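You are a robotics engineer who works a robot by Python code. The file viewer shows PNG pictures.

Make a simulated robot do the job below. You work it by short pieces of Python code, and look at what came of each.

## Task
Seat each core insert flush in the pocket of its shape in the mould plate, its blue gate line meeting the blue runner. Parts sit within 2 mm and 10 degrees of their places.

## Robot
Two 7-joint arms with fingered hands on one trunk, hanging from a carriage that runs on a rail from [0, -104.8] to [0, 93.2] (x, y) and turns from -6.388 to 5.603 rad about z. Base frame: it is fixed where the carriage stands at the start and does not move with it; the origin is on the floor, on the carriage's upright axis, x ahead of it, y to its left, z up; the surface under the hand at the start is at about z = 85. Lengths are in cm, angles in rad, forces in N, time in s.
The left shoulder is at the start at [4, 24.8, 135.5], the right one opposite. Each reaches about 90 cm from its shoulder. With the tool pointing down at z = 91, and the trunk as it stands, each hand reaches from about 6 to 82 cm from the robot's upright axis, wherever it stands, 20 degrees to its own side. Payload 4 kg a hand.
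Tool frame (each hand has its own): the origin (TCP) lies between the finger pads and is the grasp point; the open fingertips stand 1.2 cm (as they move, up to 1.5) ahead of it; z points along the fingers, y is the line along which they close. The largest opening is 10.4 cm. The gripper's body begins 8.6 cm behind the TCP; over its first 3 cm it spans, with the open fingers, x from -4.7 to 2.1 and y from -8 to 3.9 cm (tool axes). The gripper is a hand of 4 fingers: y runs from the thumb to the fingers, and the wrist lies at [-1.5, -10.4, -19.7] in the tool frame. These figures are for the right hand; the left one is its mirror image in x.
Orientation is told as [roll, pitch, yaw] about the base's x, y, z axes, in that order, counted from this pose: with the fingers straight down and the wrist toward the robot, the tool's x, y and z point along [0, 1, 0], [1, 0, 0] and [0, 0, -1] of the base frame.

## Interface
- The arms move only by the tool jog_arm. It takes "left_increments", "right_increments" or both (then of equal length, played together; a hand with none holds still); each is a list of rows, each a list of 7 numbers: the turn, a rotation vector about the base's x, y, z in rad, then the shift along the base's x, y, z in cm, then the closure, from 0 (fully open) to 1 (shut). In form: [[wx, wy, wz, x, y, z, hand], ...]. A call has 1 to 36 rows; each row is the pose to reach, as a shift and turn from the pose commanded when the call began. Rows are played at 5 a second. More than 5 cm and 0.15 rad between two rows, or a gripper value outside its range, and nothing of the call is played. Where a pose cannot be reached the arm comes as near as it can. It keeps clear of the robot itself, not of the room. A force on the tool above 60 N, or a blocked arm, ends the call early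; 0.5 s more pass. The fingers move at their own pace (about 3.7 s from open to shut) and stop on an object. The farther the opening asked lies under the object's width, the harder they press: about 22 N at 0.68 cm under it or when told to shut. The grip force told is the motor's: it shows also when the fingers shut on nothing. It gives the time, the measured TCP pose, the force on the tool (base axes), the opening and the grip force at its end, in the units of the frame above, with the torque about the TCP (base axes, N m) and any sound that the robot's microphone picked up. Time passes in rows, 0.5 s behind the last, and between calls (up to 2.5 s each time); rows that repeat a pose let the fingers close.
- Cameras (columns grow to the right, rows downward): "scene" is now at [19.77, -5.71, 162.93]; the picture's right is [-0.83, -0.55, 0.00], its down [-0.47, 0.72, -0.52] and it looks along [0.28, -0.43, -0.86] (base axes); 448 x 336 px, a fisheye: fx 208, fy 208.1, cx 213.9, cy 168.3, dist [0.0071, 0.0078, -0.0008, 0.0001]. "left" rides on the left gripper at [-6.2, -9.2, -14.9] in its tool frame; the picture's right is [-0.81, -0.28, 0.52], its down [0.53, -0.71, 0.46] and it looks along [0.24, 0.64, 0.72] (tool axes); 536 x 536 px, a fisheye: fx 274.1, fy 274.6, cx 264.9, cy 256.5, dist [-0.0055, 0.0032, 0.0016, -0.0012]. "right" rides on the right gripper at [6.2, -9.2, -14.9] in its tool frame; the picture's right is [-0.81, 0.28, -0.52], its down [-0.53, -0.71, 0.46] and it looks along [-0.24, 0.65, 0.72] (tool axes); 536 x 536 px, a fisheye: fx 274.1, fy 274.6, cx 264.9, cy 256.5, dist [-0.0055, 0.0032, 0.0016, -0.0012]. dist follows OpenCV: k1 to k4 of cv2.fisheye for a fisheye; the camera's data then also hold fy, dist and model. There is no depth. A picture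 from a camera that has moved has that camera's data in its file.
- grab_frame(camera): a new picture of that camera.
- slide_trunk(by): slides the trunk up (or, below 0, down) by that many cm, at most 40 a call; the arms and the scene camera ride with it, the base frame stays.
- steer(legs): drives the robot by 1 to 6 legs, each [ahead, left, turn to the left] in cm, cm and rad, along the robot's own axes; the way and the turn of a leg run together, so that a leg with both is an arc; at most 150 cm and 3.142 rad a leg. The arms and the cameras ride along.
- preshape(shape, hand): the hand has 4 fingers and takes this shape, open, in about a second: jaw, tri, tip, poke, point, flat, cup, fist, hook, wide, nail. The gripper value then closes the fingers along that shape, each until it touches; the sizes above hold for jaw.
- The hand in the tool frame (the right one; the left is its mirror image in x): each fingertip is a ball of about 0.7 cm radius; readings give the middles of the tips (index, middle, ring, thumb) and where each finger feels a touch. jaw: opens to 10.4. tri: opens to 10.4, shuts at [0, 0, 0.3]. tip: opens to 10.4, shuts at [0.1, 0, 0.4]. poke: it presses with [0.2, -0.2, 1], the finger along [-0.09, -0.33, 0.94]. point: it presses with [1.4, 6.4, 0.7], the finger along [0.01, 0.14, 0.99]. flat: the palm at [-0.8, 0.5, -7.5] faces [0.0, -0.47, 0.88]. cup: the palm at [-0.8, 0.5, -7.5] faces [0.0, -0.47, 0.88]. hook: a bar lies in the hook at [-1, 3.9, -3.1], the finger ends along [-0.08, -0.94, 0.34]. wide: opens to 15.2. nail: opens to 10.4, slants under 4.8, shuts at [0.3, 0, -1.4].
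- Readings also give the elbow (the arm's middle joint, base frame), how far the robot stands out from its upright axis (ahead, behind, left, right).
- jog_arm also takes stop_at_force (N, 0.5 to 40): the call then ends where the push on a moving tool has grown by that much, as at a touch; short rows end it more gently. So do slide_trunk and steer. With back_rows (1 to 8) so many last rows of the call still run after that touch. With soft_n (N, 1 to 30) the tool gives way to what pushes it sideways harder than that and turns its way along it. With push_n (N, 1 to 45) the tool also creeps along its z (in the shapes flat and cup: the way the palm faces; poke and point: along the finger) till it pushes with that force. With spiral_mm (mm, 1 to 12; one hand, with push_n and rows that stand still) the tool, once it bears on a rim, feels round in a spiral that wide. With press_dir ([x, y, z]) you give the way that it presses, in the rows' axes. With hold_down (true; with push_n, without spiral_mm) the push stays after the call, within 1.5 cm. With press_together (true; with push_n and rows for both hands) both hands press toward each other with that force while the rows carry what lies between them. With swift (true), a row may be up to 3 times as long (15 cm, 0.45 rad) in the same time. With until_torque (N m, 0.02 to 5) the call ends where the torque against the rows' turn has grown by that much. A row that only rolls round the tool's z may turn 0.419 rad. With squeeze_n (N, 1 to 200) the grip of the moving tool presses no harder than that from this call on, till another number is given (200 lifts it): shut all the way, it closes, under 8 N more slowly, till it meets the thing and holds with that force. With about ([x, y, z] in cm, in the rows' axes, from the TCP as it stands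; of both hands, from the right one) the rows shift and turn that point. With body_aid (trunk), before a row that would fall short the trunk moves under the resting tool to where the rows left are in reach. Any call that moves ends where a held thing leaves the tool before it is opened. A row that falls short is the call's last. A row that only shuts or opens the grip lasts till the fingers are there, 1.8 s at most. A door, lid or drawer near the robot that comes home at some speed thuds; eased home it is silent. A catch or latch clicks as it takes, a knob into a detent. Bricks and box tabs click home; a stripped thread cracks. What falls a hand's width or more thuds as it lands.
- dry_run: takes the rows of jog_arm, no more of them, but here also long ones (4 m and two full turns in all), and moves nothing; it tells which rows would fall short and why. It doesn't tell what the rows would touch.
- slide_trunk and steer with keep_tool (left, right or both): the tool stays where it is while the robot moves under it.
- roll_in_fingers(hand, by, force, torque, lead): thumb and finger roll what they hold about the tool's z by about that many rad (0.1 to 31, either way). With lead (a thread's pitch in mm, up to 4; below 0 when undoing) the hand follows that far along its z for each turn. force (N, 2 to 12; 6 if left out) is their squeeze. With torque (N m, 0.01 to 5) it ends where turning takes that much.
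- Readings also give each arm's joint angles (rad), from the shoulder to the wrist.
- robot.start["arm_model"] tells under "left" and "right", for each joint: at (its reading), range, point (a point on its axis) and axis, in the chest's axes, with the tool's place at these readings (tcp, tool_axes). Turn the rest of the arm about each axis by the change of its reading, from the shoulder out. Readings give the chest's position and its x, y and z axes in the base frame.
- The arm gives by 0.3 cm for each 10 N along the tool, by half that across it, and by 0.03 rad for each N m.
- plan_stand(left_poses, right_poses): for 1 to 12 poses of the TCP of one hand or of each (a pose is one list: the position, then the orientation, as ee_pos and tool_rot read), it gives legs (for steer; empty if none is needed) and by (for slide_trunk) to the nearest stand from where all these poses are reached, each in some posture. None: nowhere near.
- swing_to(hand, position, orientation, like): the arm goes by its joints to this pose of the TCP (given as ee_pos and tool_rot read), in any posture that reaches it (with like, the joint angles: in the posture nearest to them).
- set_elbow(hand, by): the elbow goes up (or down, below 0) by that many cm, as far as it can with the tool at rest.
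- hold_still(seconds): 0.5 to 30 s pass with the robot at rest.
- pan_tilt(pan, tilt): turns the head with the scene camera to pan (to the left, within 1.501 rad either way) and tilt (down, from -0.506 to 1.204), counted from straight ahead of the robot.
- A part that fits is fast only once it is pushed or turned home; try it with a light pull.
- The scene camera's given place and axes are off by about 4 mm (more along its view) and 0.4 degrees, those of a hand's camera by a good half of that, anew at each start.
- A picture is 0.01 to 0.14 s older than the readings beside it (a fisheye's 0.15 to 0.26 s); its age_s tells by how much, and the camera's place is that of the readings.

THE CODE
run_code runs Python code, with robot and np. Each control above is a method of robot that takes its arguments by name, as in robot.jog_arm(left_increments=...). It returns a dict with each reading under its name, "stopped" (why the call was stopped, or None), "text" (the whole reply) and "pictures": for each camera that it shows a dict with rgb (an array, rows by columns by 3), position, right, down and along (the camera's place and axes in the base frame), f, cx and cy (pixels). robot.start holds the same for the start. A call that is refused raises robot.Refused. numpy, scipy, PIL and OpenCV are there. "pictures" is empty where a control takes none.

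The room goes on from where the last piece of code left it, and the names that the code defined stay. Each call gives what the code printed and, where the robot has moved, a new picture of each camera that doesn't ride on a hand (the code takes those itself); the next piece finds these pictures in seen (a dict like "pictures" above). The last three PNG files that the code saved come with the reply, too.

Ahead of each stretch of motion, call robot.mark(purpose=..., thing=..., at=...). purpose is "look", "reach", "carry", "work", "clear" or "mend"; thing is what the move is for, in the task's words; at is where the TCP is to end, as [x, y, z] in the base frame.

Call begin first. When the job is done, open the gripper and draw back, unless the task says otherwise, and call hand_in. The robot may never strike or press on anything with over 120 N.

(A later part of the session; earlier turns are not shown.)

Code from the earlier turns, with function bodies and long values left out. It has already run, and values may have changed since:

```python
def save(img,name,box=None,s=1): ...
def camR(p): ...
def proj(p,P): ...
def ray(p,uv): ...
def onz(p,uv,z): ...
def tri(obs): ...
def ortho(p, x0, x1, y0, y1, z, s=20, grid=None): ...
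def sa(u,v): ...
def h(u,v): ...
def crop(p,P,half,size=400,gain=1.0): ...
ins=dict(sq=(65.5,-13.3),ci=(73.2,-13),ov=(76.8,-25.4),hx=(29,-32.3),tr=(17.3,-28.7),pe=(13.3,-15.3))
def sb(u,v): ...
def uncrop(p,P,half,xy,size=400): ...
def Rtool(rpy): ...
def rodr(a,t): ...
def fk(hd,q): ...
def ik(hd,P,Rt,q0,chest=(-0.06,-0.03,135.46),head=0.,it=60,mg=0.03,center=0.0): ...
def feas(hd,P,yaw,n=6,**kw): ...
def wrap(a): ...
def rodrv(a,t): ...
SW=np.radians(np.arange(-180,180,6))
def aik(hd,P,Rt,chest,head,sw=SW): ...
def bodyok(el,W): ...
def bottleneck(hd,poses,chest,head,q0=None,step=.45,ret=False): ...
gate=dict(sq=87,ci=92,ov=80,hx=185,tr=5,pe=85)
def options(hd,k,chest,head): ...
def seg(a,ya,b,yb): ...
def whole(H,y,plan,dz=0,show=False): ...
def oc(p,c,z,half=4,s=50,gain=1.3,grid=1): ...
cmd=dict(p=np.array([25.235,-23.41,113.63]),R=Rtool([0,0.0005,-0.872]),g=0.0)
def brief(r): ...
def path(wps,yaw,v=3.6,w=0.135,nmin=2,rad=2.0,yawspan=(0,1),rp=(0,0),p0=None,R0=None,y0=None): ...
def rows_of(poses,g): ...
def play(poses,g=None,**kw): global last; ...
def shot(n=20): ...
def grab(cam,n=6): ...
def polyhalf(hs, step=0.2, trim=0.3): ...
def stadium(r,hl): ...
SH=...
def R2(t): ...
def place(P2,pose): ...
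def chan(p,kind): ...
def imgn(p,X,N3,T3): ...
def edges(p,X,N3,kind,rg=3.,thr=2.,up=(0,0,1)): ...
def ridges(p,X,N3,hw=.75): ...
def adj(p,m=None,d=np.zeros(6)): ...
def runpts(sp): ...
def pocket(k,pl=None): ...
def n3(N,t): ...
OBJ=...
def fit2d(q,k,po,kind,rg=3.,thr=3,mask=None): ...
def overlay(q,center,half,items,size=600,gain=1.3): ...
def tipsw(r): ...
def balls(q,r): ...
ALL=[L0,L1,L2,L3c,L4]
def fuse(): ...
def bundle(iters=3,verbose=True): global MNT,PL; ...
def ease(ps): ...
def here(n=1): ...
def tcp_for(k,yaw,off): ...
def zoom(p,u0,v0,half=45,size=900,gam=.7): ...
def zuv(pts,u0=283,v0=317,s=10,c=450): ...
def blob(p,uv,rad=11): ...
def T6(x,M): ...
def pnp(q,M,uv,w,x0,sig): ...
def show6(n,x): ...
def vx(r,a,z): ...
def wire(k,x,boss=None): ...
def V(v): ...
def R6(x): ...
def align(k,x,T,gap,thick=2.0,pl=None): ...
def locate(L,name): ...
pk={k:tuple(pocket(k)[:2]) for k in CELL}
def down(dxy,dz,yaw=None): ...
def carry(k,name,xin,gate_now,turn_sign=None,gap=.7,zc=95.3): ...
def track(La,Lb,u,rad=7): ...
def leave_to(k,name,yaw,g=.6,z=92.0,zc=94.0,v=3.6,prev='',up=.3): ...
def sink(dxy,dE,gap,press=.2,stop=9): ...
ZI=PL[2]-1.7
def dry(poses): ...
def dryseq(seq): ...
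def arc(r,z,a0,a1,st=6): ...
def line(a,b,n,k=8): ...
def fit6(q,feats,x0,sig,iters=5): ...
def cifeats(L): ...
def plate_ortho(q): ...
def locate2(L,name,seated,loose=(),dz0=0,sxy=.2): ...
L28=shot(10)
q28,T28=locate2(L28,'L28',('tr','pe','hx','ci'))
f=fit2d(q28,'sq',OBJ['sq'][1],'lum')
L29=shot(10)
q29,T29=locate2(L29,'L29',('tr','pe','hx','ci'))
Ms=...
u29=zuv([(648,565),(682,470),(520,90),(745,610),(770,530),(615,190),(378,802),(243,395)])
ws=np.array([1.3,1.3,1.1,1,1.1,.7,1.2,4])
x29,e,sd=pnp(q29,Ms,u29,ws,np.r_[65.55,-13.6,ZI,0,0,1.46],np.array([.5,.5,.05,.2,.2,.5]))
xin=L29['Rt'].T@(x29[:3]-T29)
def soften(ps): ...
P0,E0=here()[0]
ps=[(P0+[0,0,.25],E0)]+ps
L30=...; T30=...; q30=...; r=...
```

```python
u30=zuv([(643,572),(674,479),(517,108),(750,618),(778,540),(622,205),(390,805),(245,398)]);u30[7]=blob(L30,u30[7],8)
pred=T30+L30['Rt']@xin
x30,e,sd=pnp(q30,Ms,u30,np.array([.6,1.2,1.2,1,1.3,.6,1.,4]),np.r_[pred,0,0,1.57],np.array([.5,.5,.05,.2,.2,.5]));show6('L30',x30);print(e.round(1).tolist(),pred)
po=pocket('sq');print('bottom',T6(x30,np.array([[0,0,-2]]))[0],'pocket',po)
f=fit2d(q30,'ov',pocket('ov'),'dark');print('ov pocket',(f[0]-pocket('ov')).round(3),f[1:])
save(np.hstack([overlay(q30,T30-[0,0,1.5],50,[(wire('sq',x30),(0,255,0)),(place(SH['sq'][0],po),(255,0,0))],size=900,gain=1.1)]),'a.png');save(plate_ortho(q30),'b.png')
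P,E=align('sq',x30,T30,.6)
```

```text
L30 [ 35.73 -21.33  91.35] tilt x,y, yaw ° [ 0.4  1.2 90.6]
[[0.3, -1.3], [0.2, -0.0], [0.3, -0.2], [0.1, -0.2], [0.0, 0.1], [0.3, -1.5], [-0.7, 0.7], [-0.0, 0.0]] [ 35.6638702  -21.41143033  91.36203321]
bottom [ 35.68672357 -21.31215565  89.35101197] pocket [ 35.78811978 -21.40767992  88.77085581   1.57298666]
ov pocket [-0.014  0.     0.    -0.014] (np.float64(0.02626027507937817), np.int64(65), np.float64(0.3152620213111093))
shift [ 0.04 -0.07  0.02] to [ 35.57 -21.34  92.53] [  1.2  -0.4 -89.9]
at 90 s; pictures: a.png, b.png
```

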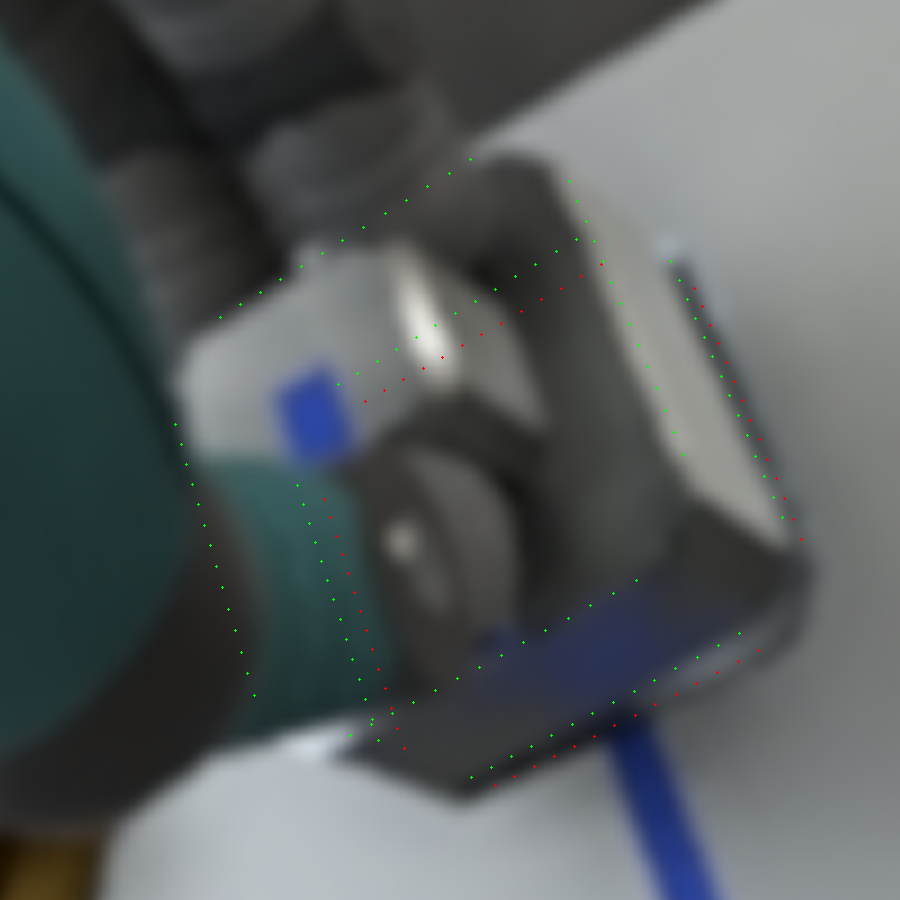

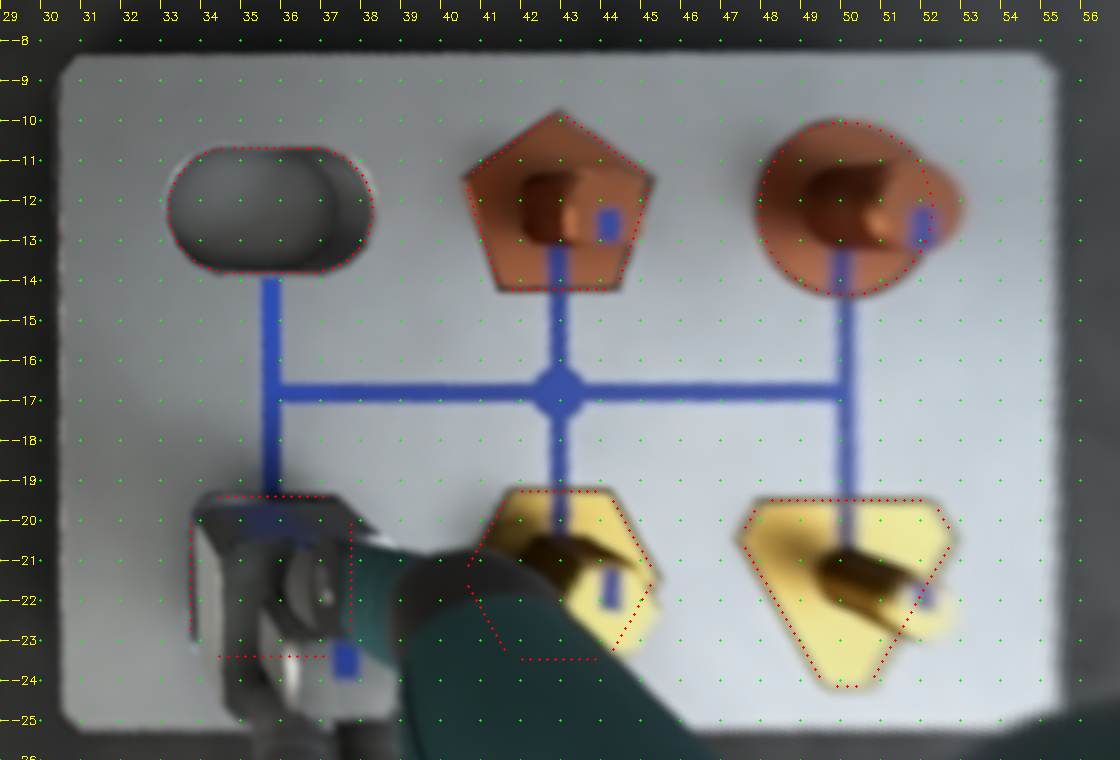

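```python
robot.mark(purpose='work',thing='square core insert into its pocket',at=[35.6,-21.3,89.85])
r=sink([.08,-.08],np.radians([0,0,-.4]),.66)
L31=shot(10);ALL.append(L31);fuse();q31,T31=locate2(L31,'L31',('tr','pe','hx','ci'))
print(T31+L31['Rt']@xin)
save(zoom(L31,283,317,55),'a.png')
OBJ['ov'][1][:]=[76.8,-25.62,ZI,np.radians(78.6)];ins['ov']=(76.8,-25.62);gate['ov']=78.6
for H in(-55,-65,-75,-85):
    for y in(-10,-5,0,5,10,15):
        print(H,y,[tuple(round(float(a),2) for a in x) for x in options('left','ov',np.array([0,y,135.44]),np.radians(H))])
```

```text
t 92.6 stop: None | pos [35.6, -21.4, 89.91] rot [0.002, -0.006, -1.566] yaw°-89.7 F [-0.5, 1.7, 0.6] M [-0.03, 0.04, 0.02] w 1.39 gf 14.0
   tips [[-0.96, 1.26, 0.39], [0.92, 1.43, 0.3], [2.44, -0.47, -6.52], [0.07, -1.41, 0.13]] q [0.452, 0.454, -0.881, 1.705, 0.52, -1.011, 0.18] el [40.31, 24.32, 109.25] chest [-0.04, 14.97, 135.45]
    left_touch : [[-0.71, 0.94, 0.43], [0.89, 0.97, 0.31], None, [-0.01, -0.9, 0.18]]
    left joints allow a turn about the tool's z of : [2.967, -1.745]
   cmd [ 35.61 -21.35  89.65] err [-0.01 -0.05  0.26]
view L31 [ 0.088 -0.117  0.017  0.    -0.002  0.002] [(64, 0.04), (116, 0.2), (63, 0.3), (57, 0.6), (29, 0.3), (42, 0.4)]
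[ 35.72207322 -21.57171238  88.757447  ]
-55 -10 [(0.31, -101.4, -270.0)]
-55 -5 []
-55 0 []
-55 5 []
-55 10 []
-55 15 []
-65 -10 [(0.21, -101.4, -270.0), (0.04, 78.6, 270.0), (0.04, 78.6, -89.0)]
-65 -5 [(0.31, -101.4, -270.0)]
-65 0 [(0.44, -101.4, -270.0)]
-65 5 []
-65 10 []
-65 15 []
-75 -10 [(0.12, -101.4, -270.0), (0.04, 78.6, 270.0), (0.04, 78.6, -89.0)]
-75 -5 [(0.21, -101.4, -270.0), (0.02, 78.6, 270.0), (0.02, 78.6, -89.0)]
-75 0 [(0.32, -101.4, -270.0)]
-75 5 [(0.45, -101.4, -270.0)]
-75 10 []
-75 15 []
-85 -10 [(0.08, 78.6, 270.0), (0.08, 78.6, -89.0), (0.05, -101.4, 90.0), (0.05, -101.4, -270.0)]
-85 -5 [(0.13, -101.4, -270.0), (0.04, 78.6, 270.0), (0.04, 78.6, -89.0)]
-85 0 [(0.22, -101.4, -270.0), (0.02, 78.6, 270.0), (0.02, 78.6, -89.0)]
-85 5 [(0.32, -101.4, -270.0)]
-85 10 [(0.47, -101.4, -270.0)]
-85 15 []
at 93 s; pictures: scene, a.png
```

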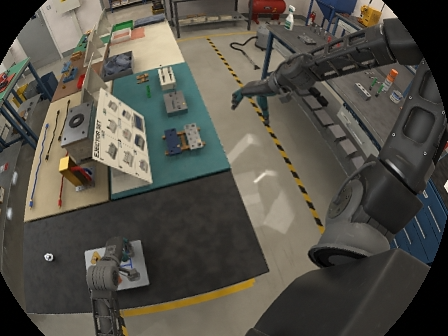

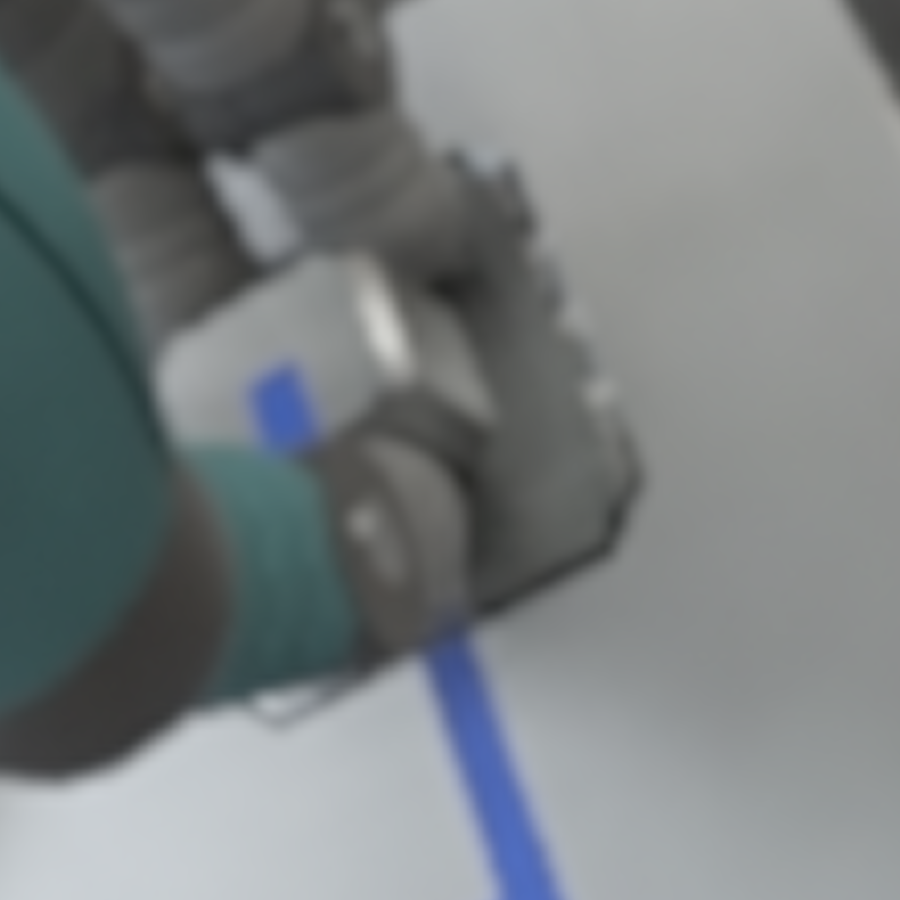

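```python
for H,y,dz in((-85,10,0),(-75,5,0),(-65,0,0),(-75,0,6)):
    poses=[(np.array(ins['ov']+(88.1,)),np.radians(-101.4))]+seg(ins['ov']+(88.1,),-101.4,ins['ov']+(95,),-110)+seg(ins['ov']+(95,),-110,pk['ov']+(95,),-262)+seg(pk['ov']+(95,),-262,pk['ov']+(89.8,),-272)
    m,pa=bottleneck('left',poses,np.array([0,y,135.44+dz]),np.radians(H),ret=True,step=.3)
    print(H,y,dz,round(m,2))
    if pa is not None: print(pa[::6].round(2),'\n',pa[-1].round(2))
    Q,mg,el,W=aik('left',pk['ov']+(89.8,),Rtool([0,0,np.pi/2]),np.array([0,y,135.44+dz]),np.radians(H))
    print([(int(round(np.degrees(SW[i%60]))),round(float(mg[i]),2)) for i in range(len(Q)) if mg[i]>0 and Q[i,5]<0])
print(robot.plan_stand(left_poses=[[76.8,-25.6,88.1,0,0,-1.77],[56,-19,95,0,0,3.0],[35.8,-12.3,89.8,0,0,1.57]])['text'])
```

```text
-85 10 0 0.4
[[  0.28   1.11  -0.36   0.63   2.03  -0.95  -1.38  54.2    3.69 121.5 ]
 [ -0.02   1.23  -0.06   0.97   2.    -1.28  -1.61  55.71   8.   124.28]
 [  0.     1.48  -0.48   1.4    2.2   -1.34  -2.08  57.41   8.26 131.23]
 [  0.47   1.46  -0.97   1.85   1.85  -1.51  -2.26  57.28   6.62 130.63]
 [  1.14   1.24  -1.83   2.05   1.58  -1.52  -2.39  55.74  -0.99 129.23]] 
 [  1.1    1.21  -1.82   2.02   1.54  -1.52  -2.43  55.3   -1.68 128.22]
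[(72, 0.08), (78, 0.16), (84, 0.24), (90, 0.33), (96, 0.41), (102, 0.5), (108, 0.5), (114, 0.27), (120, 0.1)]
-75 5 0 0.39
[[  0.65   1.1   -0.95   0.65   2.25  -0.9   -1.42  54.85   3.46 122.95]
 [  0.59   1.28  -0.87   0.98   2.2   -1.2   -1.66  56.47   7.56 126.86]
 [  0.7    1.38  -1.12   1.41   2.11  -1.39  -2.05  57.03   9.06 129.46]
 [  1.11   1.34  -1.63   1.86   1.85  -1.51  -2.26  57.25   6.6  130.67]
 [  1.08   1.12  -1.75   2.07   1.52  -1.61  -2.39  55.74   0.67 127.01]] 
 [  1.05   1.09  -1.76   2.04   1.47  -1.6   -2.43  55.32   0.02 126.09]
[(72, 0.08), (78, 0.16), (84, 0.24), (90, 0.33), (96, 0.41), (102, 0.48), (108, 0.41), (114, 0.25), (120, 0.11)]
-65 0 0 0.37
[[  0.87   0.96  -1.2    0.59   2.27  -0.93  -1.46  53.9    2.22 122.84]
 [  1.05   1.16  -1.43   0.95   2.31  -1.19  -1.72  55.94   6.44 128.04]
 [  1.3    1.24  -1.8    1.4    2.19  -1.35  -2.1   56.5    7.93 131.23]
 [  1.5    1.17  -2.07   1.87   1.9   -1.44  -2.3   56.66   5.45 132.94]
 [  1.34   0.96  -2.05   2.08   1.55  -1.53  -2.41  55.31  -0.62 129.28]] 
 [  1.3    0.93  -2.06   2.05   1.51  -1.53  -2.44  54.91  -1.34 128.27]
[(72, 0.07), (78, 0.15), (84, 0.23), (90, 0.32), (96, 0.4), (102, 0.47), (108, 0.36), (114, 0.23), (120, 0.12), (126, 0.02)]
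-75 0 6 -1
[(60, 0.04), (66, 0.11), (72, 0.18), (78, 0.26), (84, 0.33), (90, 0.41), (96, 0.49), (102, 0.51), (108, 0.48), (114, 0.3), (120, 0.15), (126, 0.03)]
legs: [[15.1, -12.65, 0.0], [0.0, 0.0, -0.262]]
by: -20.0
at 93 s; pictures: scene
```

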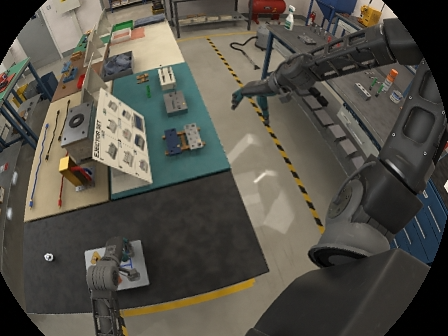

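```python
P0,E0=here()[0]
robot.mark(purpose='clear',thing='square core insert',at=[35.6,-21.35,94.0])
r=play([(P0+[0,0,.22],E0),(P0+[0,0,.38],E0),(P0+[0,0,.38],E0)],.6)
if r['left_grip_width']>3:
    robot.mark(purpose='reach',thing='oval core insert',at=[76.8,-25.6,88.2])
    r=play(path([(P0[0],P0[1],94.5),(62,-22.5,95.5)],-98,rad=2))
    if r['stopped'] is None:
        r=robot.steer(legs=[[9.08,-4.42,-0.489]],keep_tool='left');last=r;brief(r);print(r['robot x, y, heading'],r['right_ee_pos'],r['right_wrist_force'])
        cmd.update(p=np.array(r['left_ee_pos'],float),R=Rtool(r['left_tool_rot']),yaw=r['left_tool_rot'][2])
        dryseq([(ins['ov']+(93,),-101.4),(ins['ov']+(88.1,),-101.4),(ins['ov']+(95,),-108),(pk['ov']+(95,),-262),(pk['ov']+(89.6,),-270),(pk['ov']+(89.6,),-278)])
        L32=shot(10);ALL.append(L32);fuse();save(L32['rgb'],'a.png',None,1.5)
```

```text
t 93.7 stop: None | pos [35.74, -21.34, 90.14] rot [0.002, -0.004, -1.566] yaw°-89.7 F [-0.3, -0.7, -0.2] M [0.01, 0.0, 0.04] w 4.13 gf 0.0
   tips [[-0.92, 2.81, 0.48], [0.9, 2.83, 0.26], [2.47, -0.53, -5.99], [0.07, -2.76, 0.28]] q [0.452, 0.457, -0.88, 1.712, 0.522, -1.016, 0.182] el [40.76, 24.32, 109.25] chest [-0.03, 14.96, 135.44]
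    left joints allow a turn about the tool's z of : [2.967, -1.745]
   cmd [ 35.61 -21.35  90.03] err [0.13 0.01 0.11]
t 96.2 stop: None | pos [62.1, -22.58, 95.58] rot [-0.003, -0.004, -1.713] yaw°-98.1 F [0.4, 0.6, 0.3] M [0.01, -0.02, 0.01] w 4.29 gf 0.0
   tips [[-0.92, 2.81, 0.48], [0.9, 2.83, 0.26], [2.53, -0.68, -5.61], [0.03, -2.94, 0.32]] q [0.855, 0.468, -0.691, 0.967, 1.211, -1.051, -0.74] el [46.93, 17.49, 117.26] chest [-0.04, 14.96, 135.44]
    left joints allow a turn about the tool's z of : [0.524, -2.443]
   cmd [ 62.  -22.5  95.5] err [ 0.1  -0.08  0.08]
t 100.1 stop: None | pos [62.1, -22.94, 95.57] rot [0.004, -0.004, -1.72] yaw°-98.5 F [-0.4, 0.1, -0.6] M [0.0, -0.01, -0.01] w 4.29 gf 0.0
   tips [[-0.92, 2.81, 0.48], [0.9, 2.83, 0.26], [2.53, -0.68, -5.61], [0.03, -2.94, 0.32]] q [-0.045, 1.325, -0.278, 1.618, 1.637, -0.679, -0.56] el [55.2, 19.52, 126.43] chest [0.02, 7.37, 135.36]
    cut short : leg 1
[-0.05, 7.36, -1.245] [-37.57, -43.79, 117.02] [-0.1, 0.6, 0.6]
[-101.4, -101.4, -108, -262, -270, -278] rows [2, 4, 6, 13, 15, 17] every row is in reach
at 100 s; pictures: scene, a.png
```

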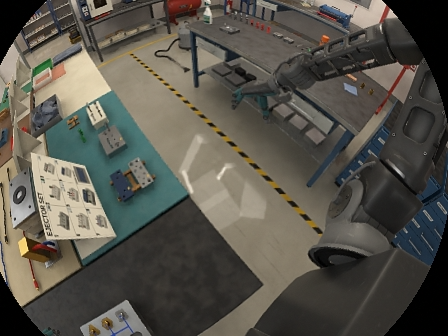

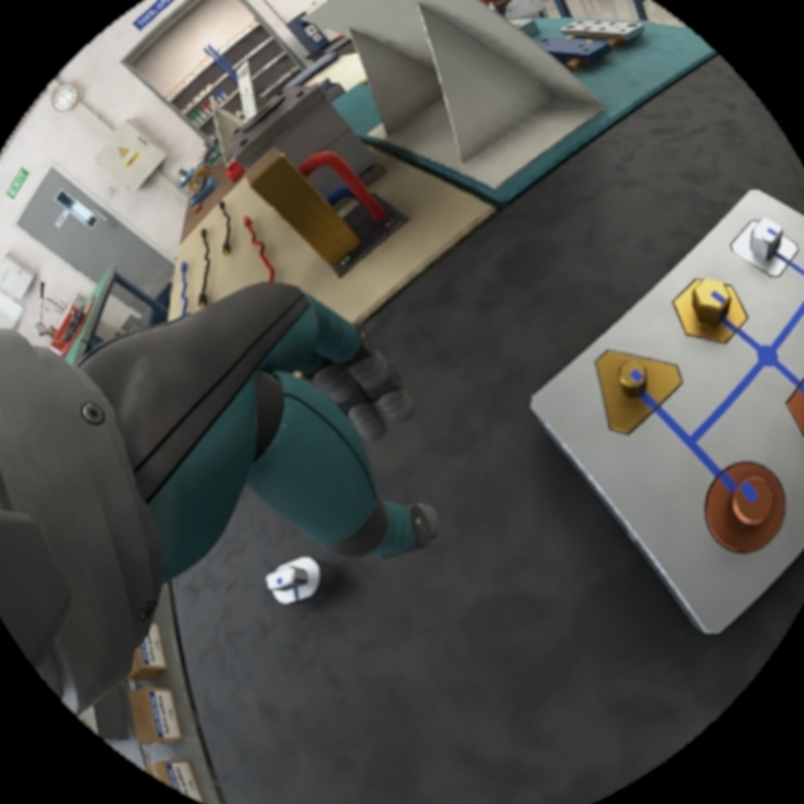

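```python
print(last['text'][-700:])
for y in(7.37,4.0):
    Rh=rodr([0,0,1],-1.245);S=Rh@[4,24.83,0]+[0,y,135.36];W=np.array([76.8,-25.55,88.2])+Rtool([0,0,np.radians(-101.4)])@[1.5,-10.4,-19.7]
    print(y,np.linalg.norm(W-S),options('left','ov',np.array([0,y,135.36]),-1.245))
q32,T32=locate2(L32,'L32',('tr','pe','hx','ci'))
print(fit2d(q32,'ov',OBJ['ov'][1],'lum'))
```

```text
[-37.57, -43.79, 117.02]
right_tool_rot: [0.002, 0.001, -1.243]
right_wrist_force: [-0.1, 0.6, 0.6]
right_moment: [0.02, -0.05, -0.01]
right_grip_width: 10.38
right_grip_force: 0.1
right_shape: jaw
right_fingertips: [[0.62, 5.83, 0.32], [-1.03, 5.86, 0.35], [-2.77, 5.84, 0.03], [0.0, -5.95, 0.17]]
right_joint angles: [0.143, 2.564, -0.853, 2.197, 0.239, 0.204, 1.92]
right_elbow: [-41.44, -9.01, 161.22]
trunk travel left (down, up): [-47.5, 28.8]
robot x, y, heading: [-0.05, 7.36, -1.245]
stands out: [55.1, 9.4, 63.3, 58.9]
chest position: [0.02, 7.37, 135.36]
chest axes: [[0.3208, -0.9471, 0.0001], [0.9471, 0.3208, 0.0001], [-0.0002, 0.0, 1.0]]
head pan, tilt: [-0.988, 1.03]
cut short: leg 1
7.37 67.64206986942757 []
4.0 66.3597645222467 [(np.float64(0.47), -101.39999999999998, -270)]
view L32 [-0.115  0.094 -0.166 -0.001  0.001 -0.   ] [(53, 0.07), (97, 0.2), (66, 0.4), (17, 0.6), (60, 0.2), (43, 0.3)]
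(array([ 76.72496676, -25.6630988 ,  87.07085581,   1.3632361 ]), np.float64(0.0679952078509281), np.int64(60), np.float64(0.27750090303619923))
at 100 s; pictures: none, as the robot has not moved
```

```python
r=robot.steer(legs=[[3.79,-1.28,0]]);last=r;brief(r);print(r['robot x, y, heading'])
cmd.update(p=np.array(r['left_ee_pos'],float),R=Rtool(r['left_tool_rot']),yaw=r['left_tool_rot'][2])
OBJ['ov'][1][:2]=[76.78,-25.64]
if r['stopped'] is None and dryseq([(ins['ov']+(93,),-101.4),(ins['ov']+(88.1,),-101.4),(ins['ov']+(95,),-108),(pk['ov']+(95,),-262),(pk['ov']+(89.6,),-270),(pk['ov']+(89.6,),-278)]):
    r=play(soften(ease(path([(76.78,-25.6,94.5),(76.78,-25.6,92)],-101.5,v=3))))
    L33=shot(12);ALL.append(L33);fuse();q33,T33=locate2(L33,'L33',('tr','pe','hx','ci'))
    f=fit2d(q33,'ov',OBJ['ov'][1],'lum');print(f,np.degrees(f[0][3]),T33,L33['T'])
    save(L33['rgb'],'a.png',None,1.5);save(np.hstack([oc(q33,ins['ov'],z,3.5,80,1.0) for z in(ZI,ZI+1.6)]),'b.png')
```

```text
t 101.5 stop: None | pos [61.94, -26.89, 95.4] rot [0.004, -0.004, -1.72] yaw°-98.5 F [-0.2, 0.3, -0.1] M [-0.02, -0.01, 0.0] w 4.29 gf 0.1
   tips [[-0.92, 2.81, 0.48], [0.9, 2.83, 0.26], [2.53, -0.68, -5.61], [0.03, -2.94, 0.32]] q [-0.045, 1.325, -0.278, 1.618, 1.637, -0.679, -0.56] el [55.29, 15.17, 126.36] chest [-0.07, 3.54, 135.53]
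[-0.13, 3.79, -1.248]
[-101.4, -101.4, -108, -262, -270, -278] rows [2, 4, 6, 13, 15, 17] every row is in reach
t 103.8 stop: None | pos [76.86, -25.58, 92.12] rot [-0.005, -0.001, -1.769] yaw°-101.4 F [0.0, -0.8, 0.1] M [-0.01, 0.01, 0.03] w 4.29 gf 0.1
   tips [[-0.92, 2.81, 0.48], [0.9, 2.83, 0.26], [2.53, -0.68, -5.61], [0.03, -2.94, 0.32]] q [0.48, 0.993, -0.323, 0.791, 1.674, -1.089, -1.237] el [53.74, 5.76, 120.39] chest [-0.07, 3.54, 135.53]
    left joints allow a turn about the tool's z of : [0.175, -2.967]
   cmd [ 76.78 -25.6   92.  ] err [0.08 0.02 0.12]
view L33 [-0.013  0.048  0.074 -0.    -0.    -0.001] [(1, 1.16), (46, 0.19), (45, 0.2), (12, 1.25), (20, 0.21)]
(array([ 76.83418511, -25.6986002 ,  87.07085581,   1.37318293]), np.float64(0.07109558717601995), np.int64(57), np.float64(0.18890979843346636)) 78.67758628480026 [ 76.85795711 -25.48211639  92.20692656] [ 76.87078453 -25.53042742  92.13303184]
at 104 s; pictures: scene, a.png, b.png
```

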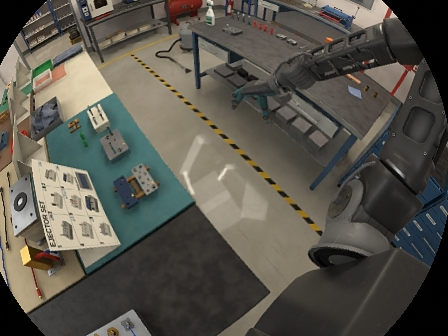

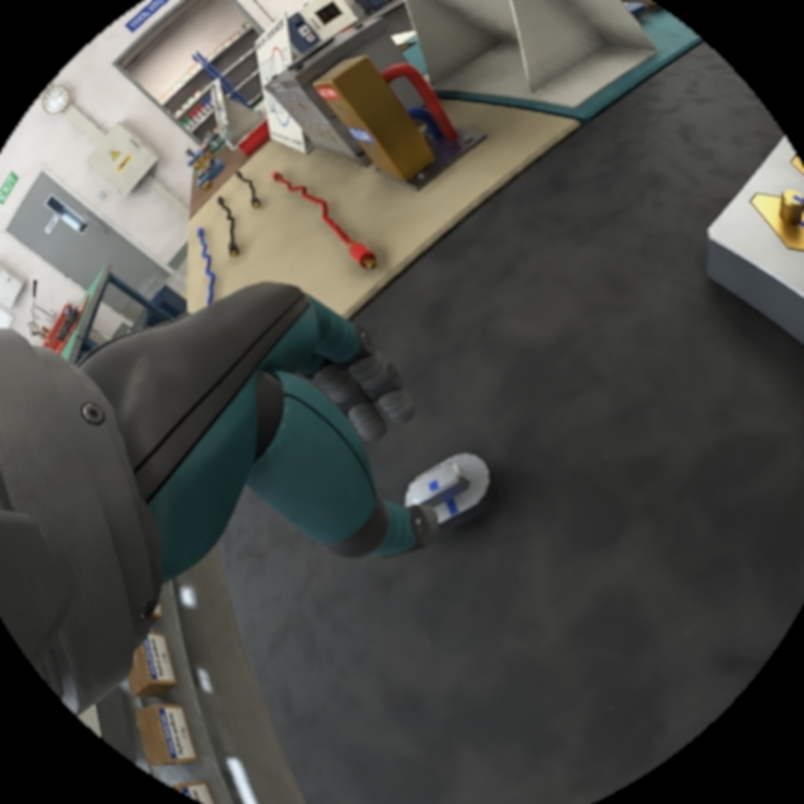

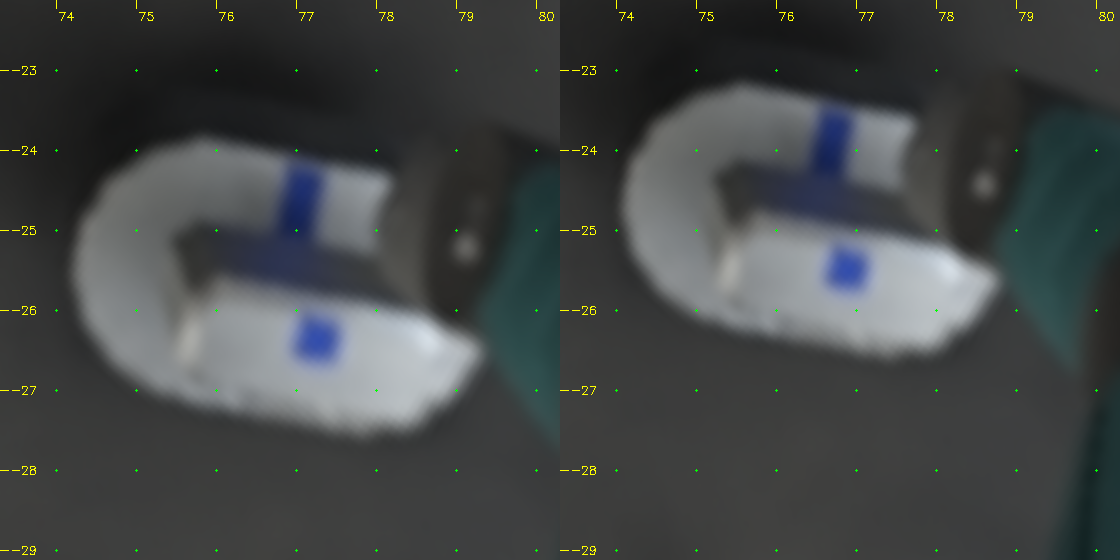

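```python
r=down([-.02,-.14],-3.85)
L34=shot(10);ALL.append(L34);fuse();q34,T34=locate2(L34,'L34',('tr',))
f=fit2d(q34,'ov',OBJ['ov'][1],'lum');print(f,T34)
if r['stopped'] is None and f[2]>15 and np.linalg.norm(f[0][:2]-T34[:2])<.35:
    P0,E0=here()[0];dz=np.clip(88.17-L34['T'][2],-.15,.15)
    r=play([(P0+[0,0,dz],E0)]*3,[.88,1.0,1.0],squeeze_n=14)
    L35=shot(10);ALL.append(L35);fuse()
    save(np.hstack([zoom(L34,283,317),zoom(L35,283,317)]),'a.png')
else: save(L34['rgb'],'a.png',None,2)
```

```text
t 105.8 stop: None | pos [76.78, -25.83, 88.36] rot [-0.005, -0.001, -1.769] yaw°-101.4 F [0.2, 0.4, -0.4] M [0.02, 0.01, -0.01] w 4.29 gf 0.0
   tips [[-0.92, 2.81, 0.48], [0.9, 2.83, 0.26], [2.53, -0.68, -5.61], [0.03, -2.94, 0.32]] q [0.55, 0.906, -0.333, 0.621, 1.649, -1.073, -1.356] el [52.68, 3.07, 119.02] chest [-0.08, 3.54, 135.53]
    left joints allow a turn about the tool's z of : [0.0, -0.698]
   cmd [ 76.76 -25.74  88.15] err [ 0.02 -0.09  0.21]
view L34 [-0.164  0.047  0.135  0.     0.    -0.001] [(29, 0.09), (41, 0.2)]
(array([ 76.62069064, -25.78543469,  87.07085581,   1.30833913]), np.float64(0.01951694466077398), np.int64(52), np.float64(0.6949941526293105)) [ 76.66578966 -25.75356852  88.4579668 ]
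t 107.9 stop: None | pos [76.77, -25.74, 88.08] rot [-0.005, -0.001, -1.769] yaw°-101.4 F [-0.1, 0.5, 1.3] M [-0.02, -0.01, -0.03] w 1.35 gf 14.6
   tips [[-0.89, 1.06, 0.32], [0.78, 1.24, 0.27], [2.47, -0.7, -6.22], [-0.01, -1.12, 0.21]] q [0.553, 0.901, -0.335, 0.611, 1.648, -1.073, -1.361] el [52.6, 2.83, 119.09] chest [-0.06, 3.53, 135.53]
    left_mean force : [0.04, 0.38, 1.35]
    left_touch : [[-0.74, 0.7, 0.44], [0.87, 0.72, 0.28], None, [-0.01, -0.69, 0.28]]
    right_mean force : [0.08, -0.05, 0.18]
    left joints allow a turn about the tool's z of : [0.0, -0.524]
   cmd [ 76.76 -25.74  88.  ] err [0.01 0.   0.08]
at 108 s; pictures: scene, a.png
```

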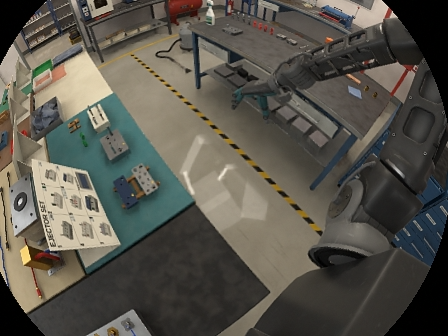

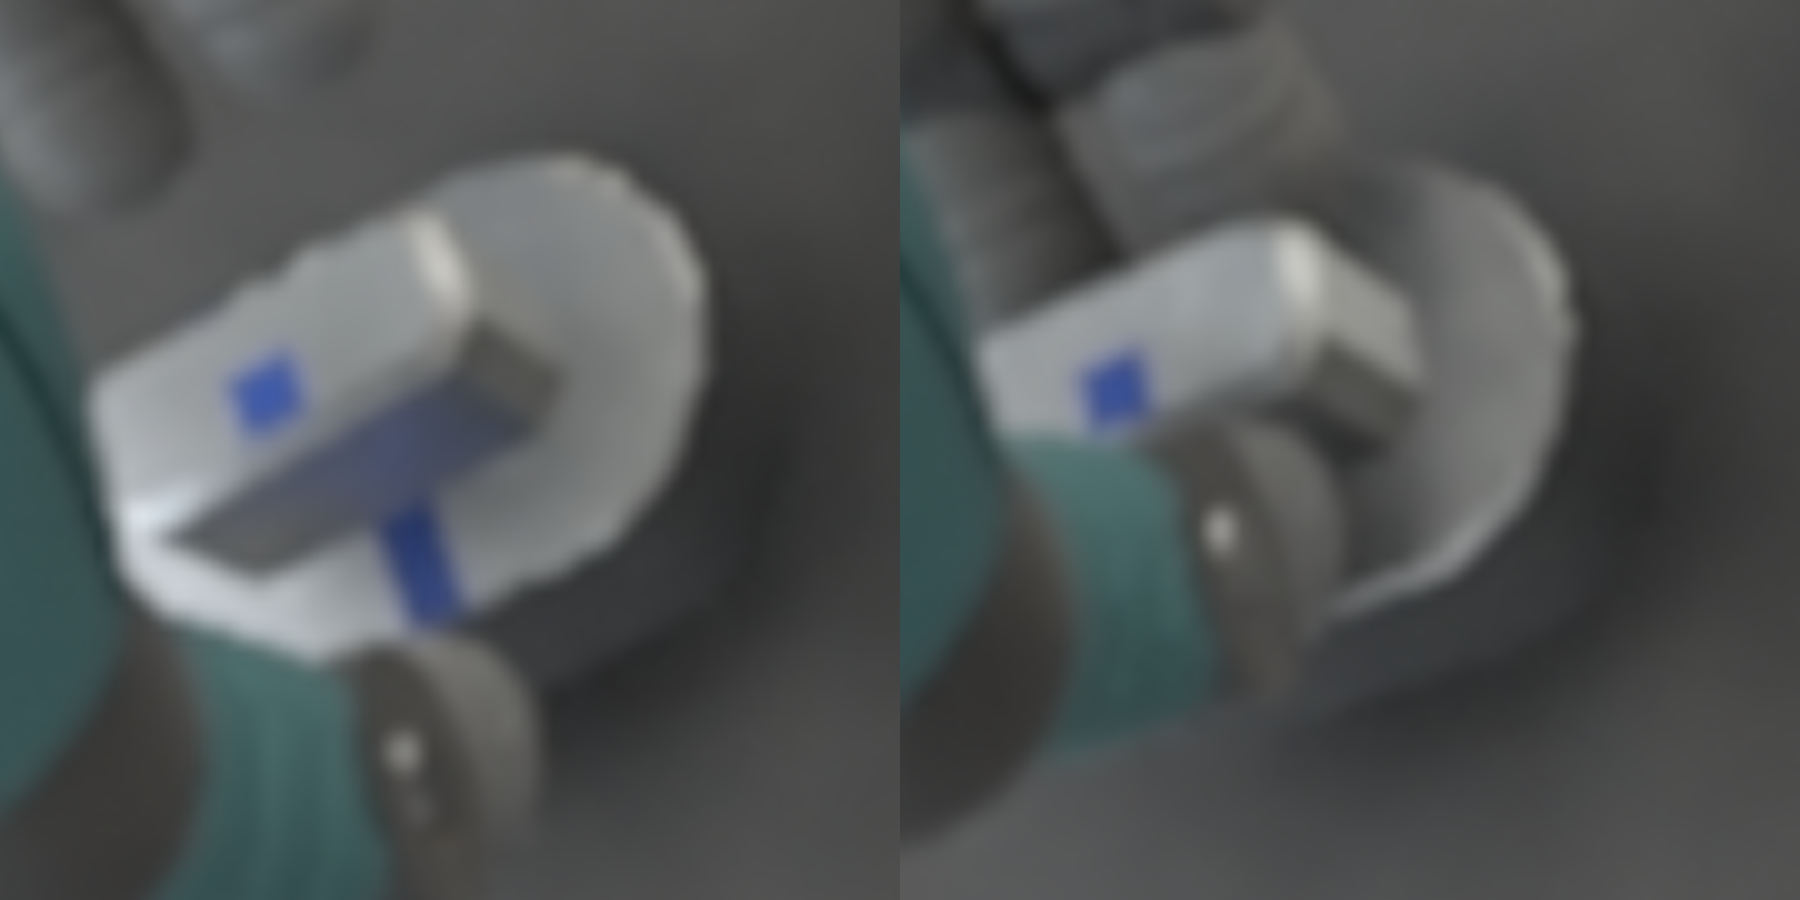

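```python
def ovarc(r,z,a0,a1):
    P,N=arc(r,z,a0,a1,8);return P+[0,1.0,0],N
def ovfeats(x):
    return [line([1.55,.15,-.04],[1.55,.9,-.04],[1,0,0])+('lum',1.5),ovarc(1.55,-.04,8,130)+('lum',1),line([-.58,-.8,1.58],[-.58,.9,1.58],[-1,0,0],12)+('lum',1.5),
            line([.1,.27,1.61],[.4,.27,1.61],[0,1,0],3)+('blue',2),line([.1,-.27,1.61],[.4,-.27,1.61],[0,-1,0],3)+('blue',2),line([-.02,-.13,1.61],[-.02,.13,1.61],[-1,0,0],3)+('blue',2),line([.52,-.13,1.61],[.52,.13,1.61],[1,0,0],3)+('blue',2)]
x35,uv,X=fit6(adj(L35),ovfeats,np.r_[76.85,-25.8,87.02,0,0,np.radians(75)],np.array([.5,.5,.04,.03,.03,.5]));show6('L35',x35)
xin=L35['Rt'].T@(x35[:3]-L35['T']);print('in tool',xin)
po=pocket('ov');yaw=cmd['yaw']+po[3]-x35[5];t=np.r_[po[:2],po[2]+2.55]-Rtool([0,0,yaw])@xin;P0=cmd['p']
ps=soften(ease(path([(P0[0]-.5,P0[1],95.3),(t[0],t[1],95.3),t],np.degrees(yaw),v=3,w=.142,rad=2.2,yawspan=(.16,.93))));print(len(ps),np.degrees(yaw),t)
if abs(np.degrees(x35[5])-76)<6 and np.abs(xin[:2]).max()<.35 and dry(ps):
    robot.mark(purpose='carry',thing='oval core insert',at=[float(t[0]),float(t[1]),89.75])
    r=play(ps)
    L36=shot(14);ALL.append(L36);fuse();q36,T36=locate2(L36,'L36',('tr','pe','hx','ci'))
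    save(np.hstack([zoom(L35,283,317),zoom(L36,283,317)]),'a.png');save(L36['rgb'],'b.png',None,1.5)
```

```text
residuals [(7, -0.64, 0.51), (16, -0.29, 0.45), (12, -0.13, 0.22), (3, 0.4, 0.08), (3, 0.17, 0.05), (3, 0.28, 0.13), (3, 0.39, 0.08)]
L35 [ 76.93 -25.68  87.04] tilt x,y, yaw ° [ 2.7  1.2 68.6]
in tool [ 0.13777742 -0.06654031  1.01542262]
27 -259.9336712249862 [ 35.89210427 -12.16810402  92.33627844]
at 108 s; pictures: none, as the robot has not moved
```

```python
x34,uv4,X4=fit6(q34,ovfeats,np.r_[76.65,-25.75,ZI,0,0,np.radians(78)],np.array([.5,.5,.04,.03,.03,.5]));show6('L34',x34)
x33,uv3,X3=fit6(q33,ovfeats,np.r_[76.83,-25.7,ZI,0,0,np.radians(78)],np.array([.5,.5,.04,.03,.03,.5]));show6('L33',x33)
save(np.hstack([overlay(q,T-[0,0,1.5],45,[(XX,(0,255,0)),(onz(q,u,80),(255,0,0)),(wire('ov',x),(255,255,0))],size=800,gain=1.6) for q,T,XX,u,x in((q34,T34,X4,uv4,x34),(adj(L35),L35['T'],X,uv,x35))]),'a.png')
save(np.hstack([oc(q,ins['ov'],z,3.5,80,1.5) for q,z in((q34,ZI+1.6),(adj(L35),88.62))]),'b.png')
```

```text
residuals [(8, -0.04, 0.27), (16, -0.27, 0.32), (12, 0.03, 0.29), (3, 0.33, 0.16), (3, 0.1, 0.1), (3, 0.23, 0.09), (3, 0.53, 0.09)]
L34 [ 76.63 -25.73  87.07] tilt x,y, yaw ° [ 1.5  1.8 76.5]
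   residuals [(8, -0.63, 0.52), (16, 0.04, 0.53), (7, -0.83, 0.55), (3, 0.36, 0.05), (3, 0.4, 0.14), (3, 0.73, 0.21), (3, 0.11, 0.08)]
L33 [ 76.77 -25.73  87.07] tilt x,y, yaw ° [ 0.6  0.8 69.8]
at 108 s; pictures: a.png, b.png
```

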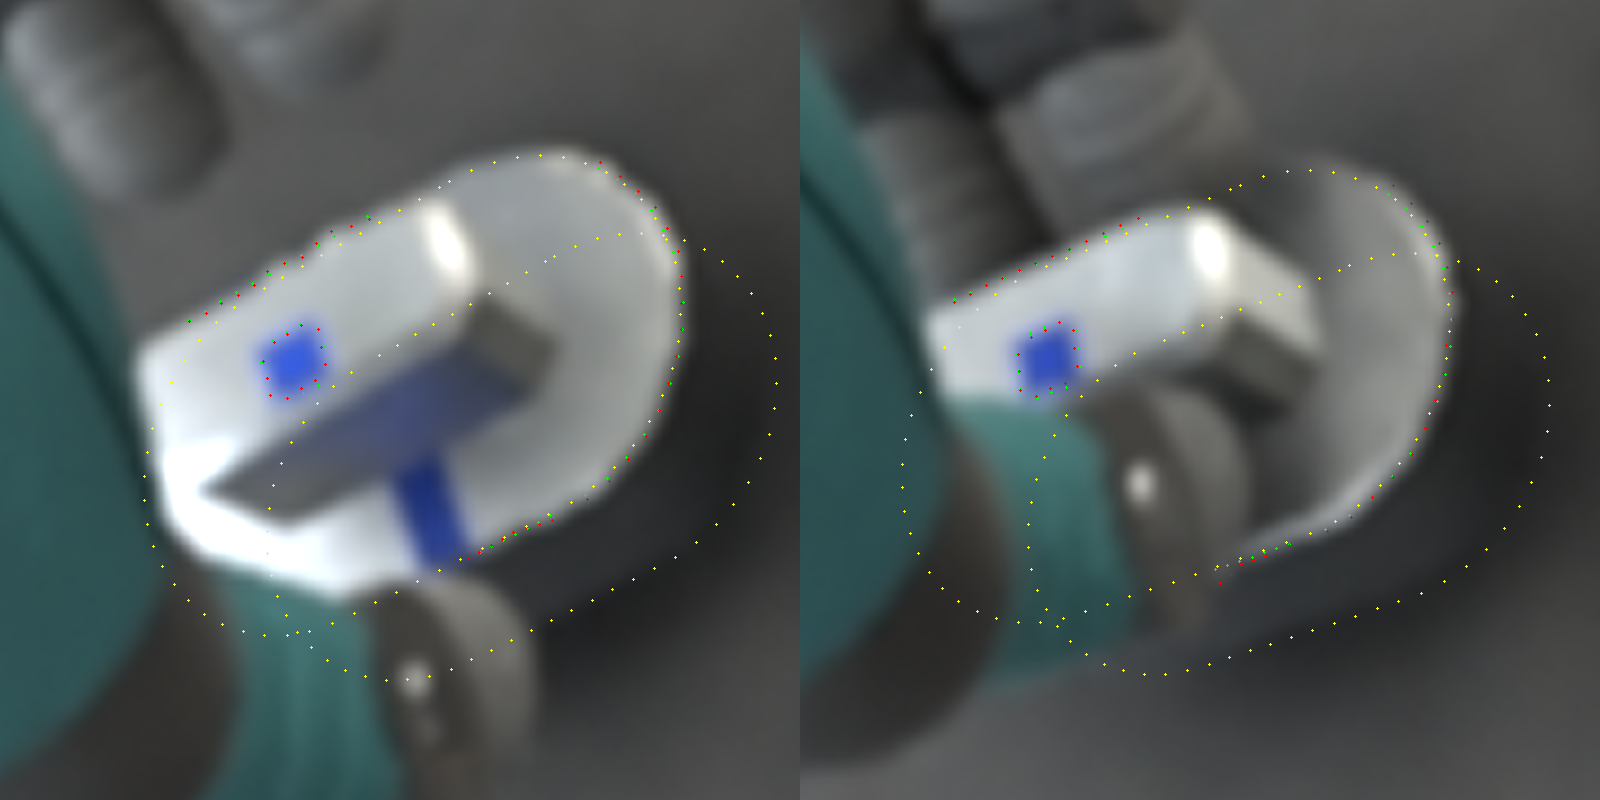

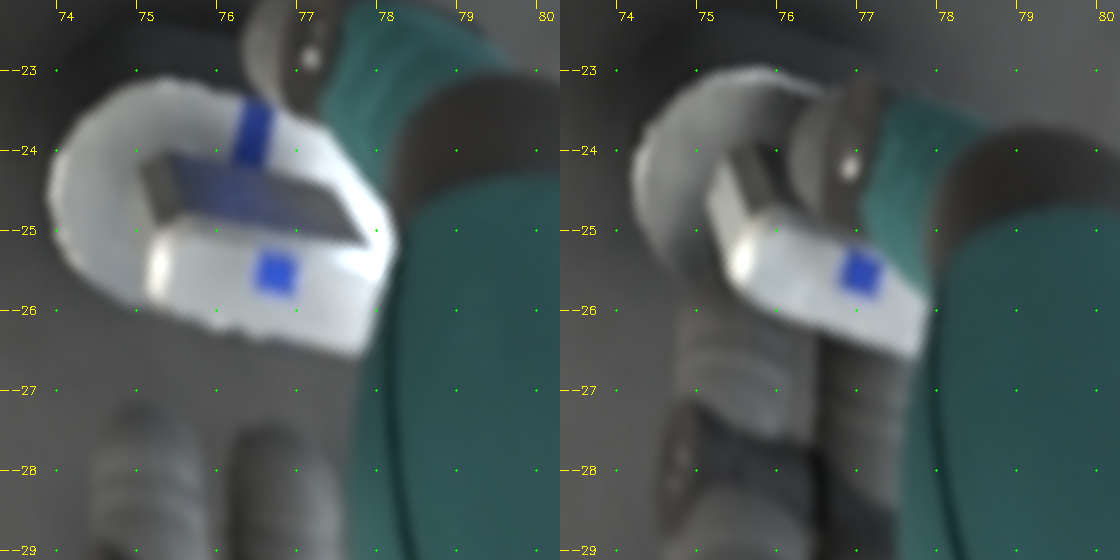

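```python
yaw=cmd['yaw']+po[3]-np.radians(72);t=np.r_[po[:2],po[2]+2.6]-Rtool([0,0,yaw])@xin;P0=cmd['p']
ps=soften(ease(path([(P0[0]-.5,P0[1],95.3),(t[0],t[1],95.3),t],np.degrees(yaw),v=3,w=.142,rad=2.2,yawspan=(.16,.93))));print(len(ps),np.degrees(yaw),t)
if dry(ps):
    robot.mark(purpose='carry',thing='oval core insert',at=[float(t[0]),float(t[1]),89.75])
    r=play(ps)
    L36=shot(14);ALL.append(L36);fuse();q36,T36=locate2(L36,'L36',('tr','pe','hx','ci'))
    save(np.hstack([zoom(L35,283,317),zoom(L36,283,317)]),'a.png');save(L36['rgb'],'b.png',None,1.5)
```

```text
28 -263.37450314352725 [ 35.89725815 -12.1757093   92.38627844]
every row is in reach
t 113.8 stop: None | pos [35.92, -12.18, 92.5] rot [0.003, 0.001, 1.688] yaw°96.7 F [0.1, 0.0, -1.3] M [-0.02, 0.01, -0.03] w 1.25 gf 13.8
   tips [[-1.02, 1.14, 0.44], [0.91, 1.19, 0.17], [2.48, -0.52, -6.62], [-0.01, -1.12, 0.21]] q [0.555, 1.072, -1.126, 2.075, 1.391, -1.852, -2.374] el [53.76, 6.42, 120.71] chest [-0.08, 3.53, 135.53]
    left_touch : [[-0.88, 0.74, 0.43], [0.87, 0.71, 0.22], None, [0.02, -0.61, 0.3]]
    left joints allow a turn about the tool's z of : [1.047, -2.094]
   cmd [ 35.9  -12.18  92.39] err [ 0.02 -0.    0.11]
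view L36 [ 0.033 -0.068  0.198  0.001  0.     0.001] [(68, 0.04), (112, 0.1), (46, 0.65), (60, 0.4), (60, 0.3), (43, 0.2)]
at 114 s; pictures: scene, a.png, b.png
```

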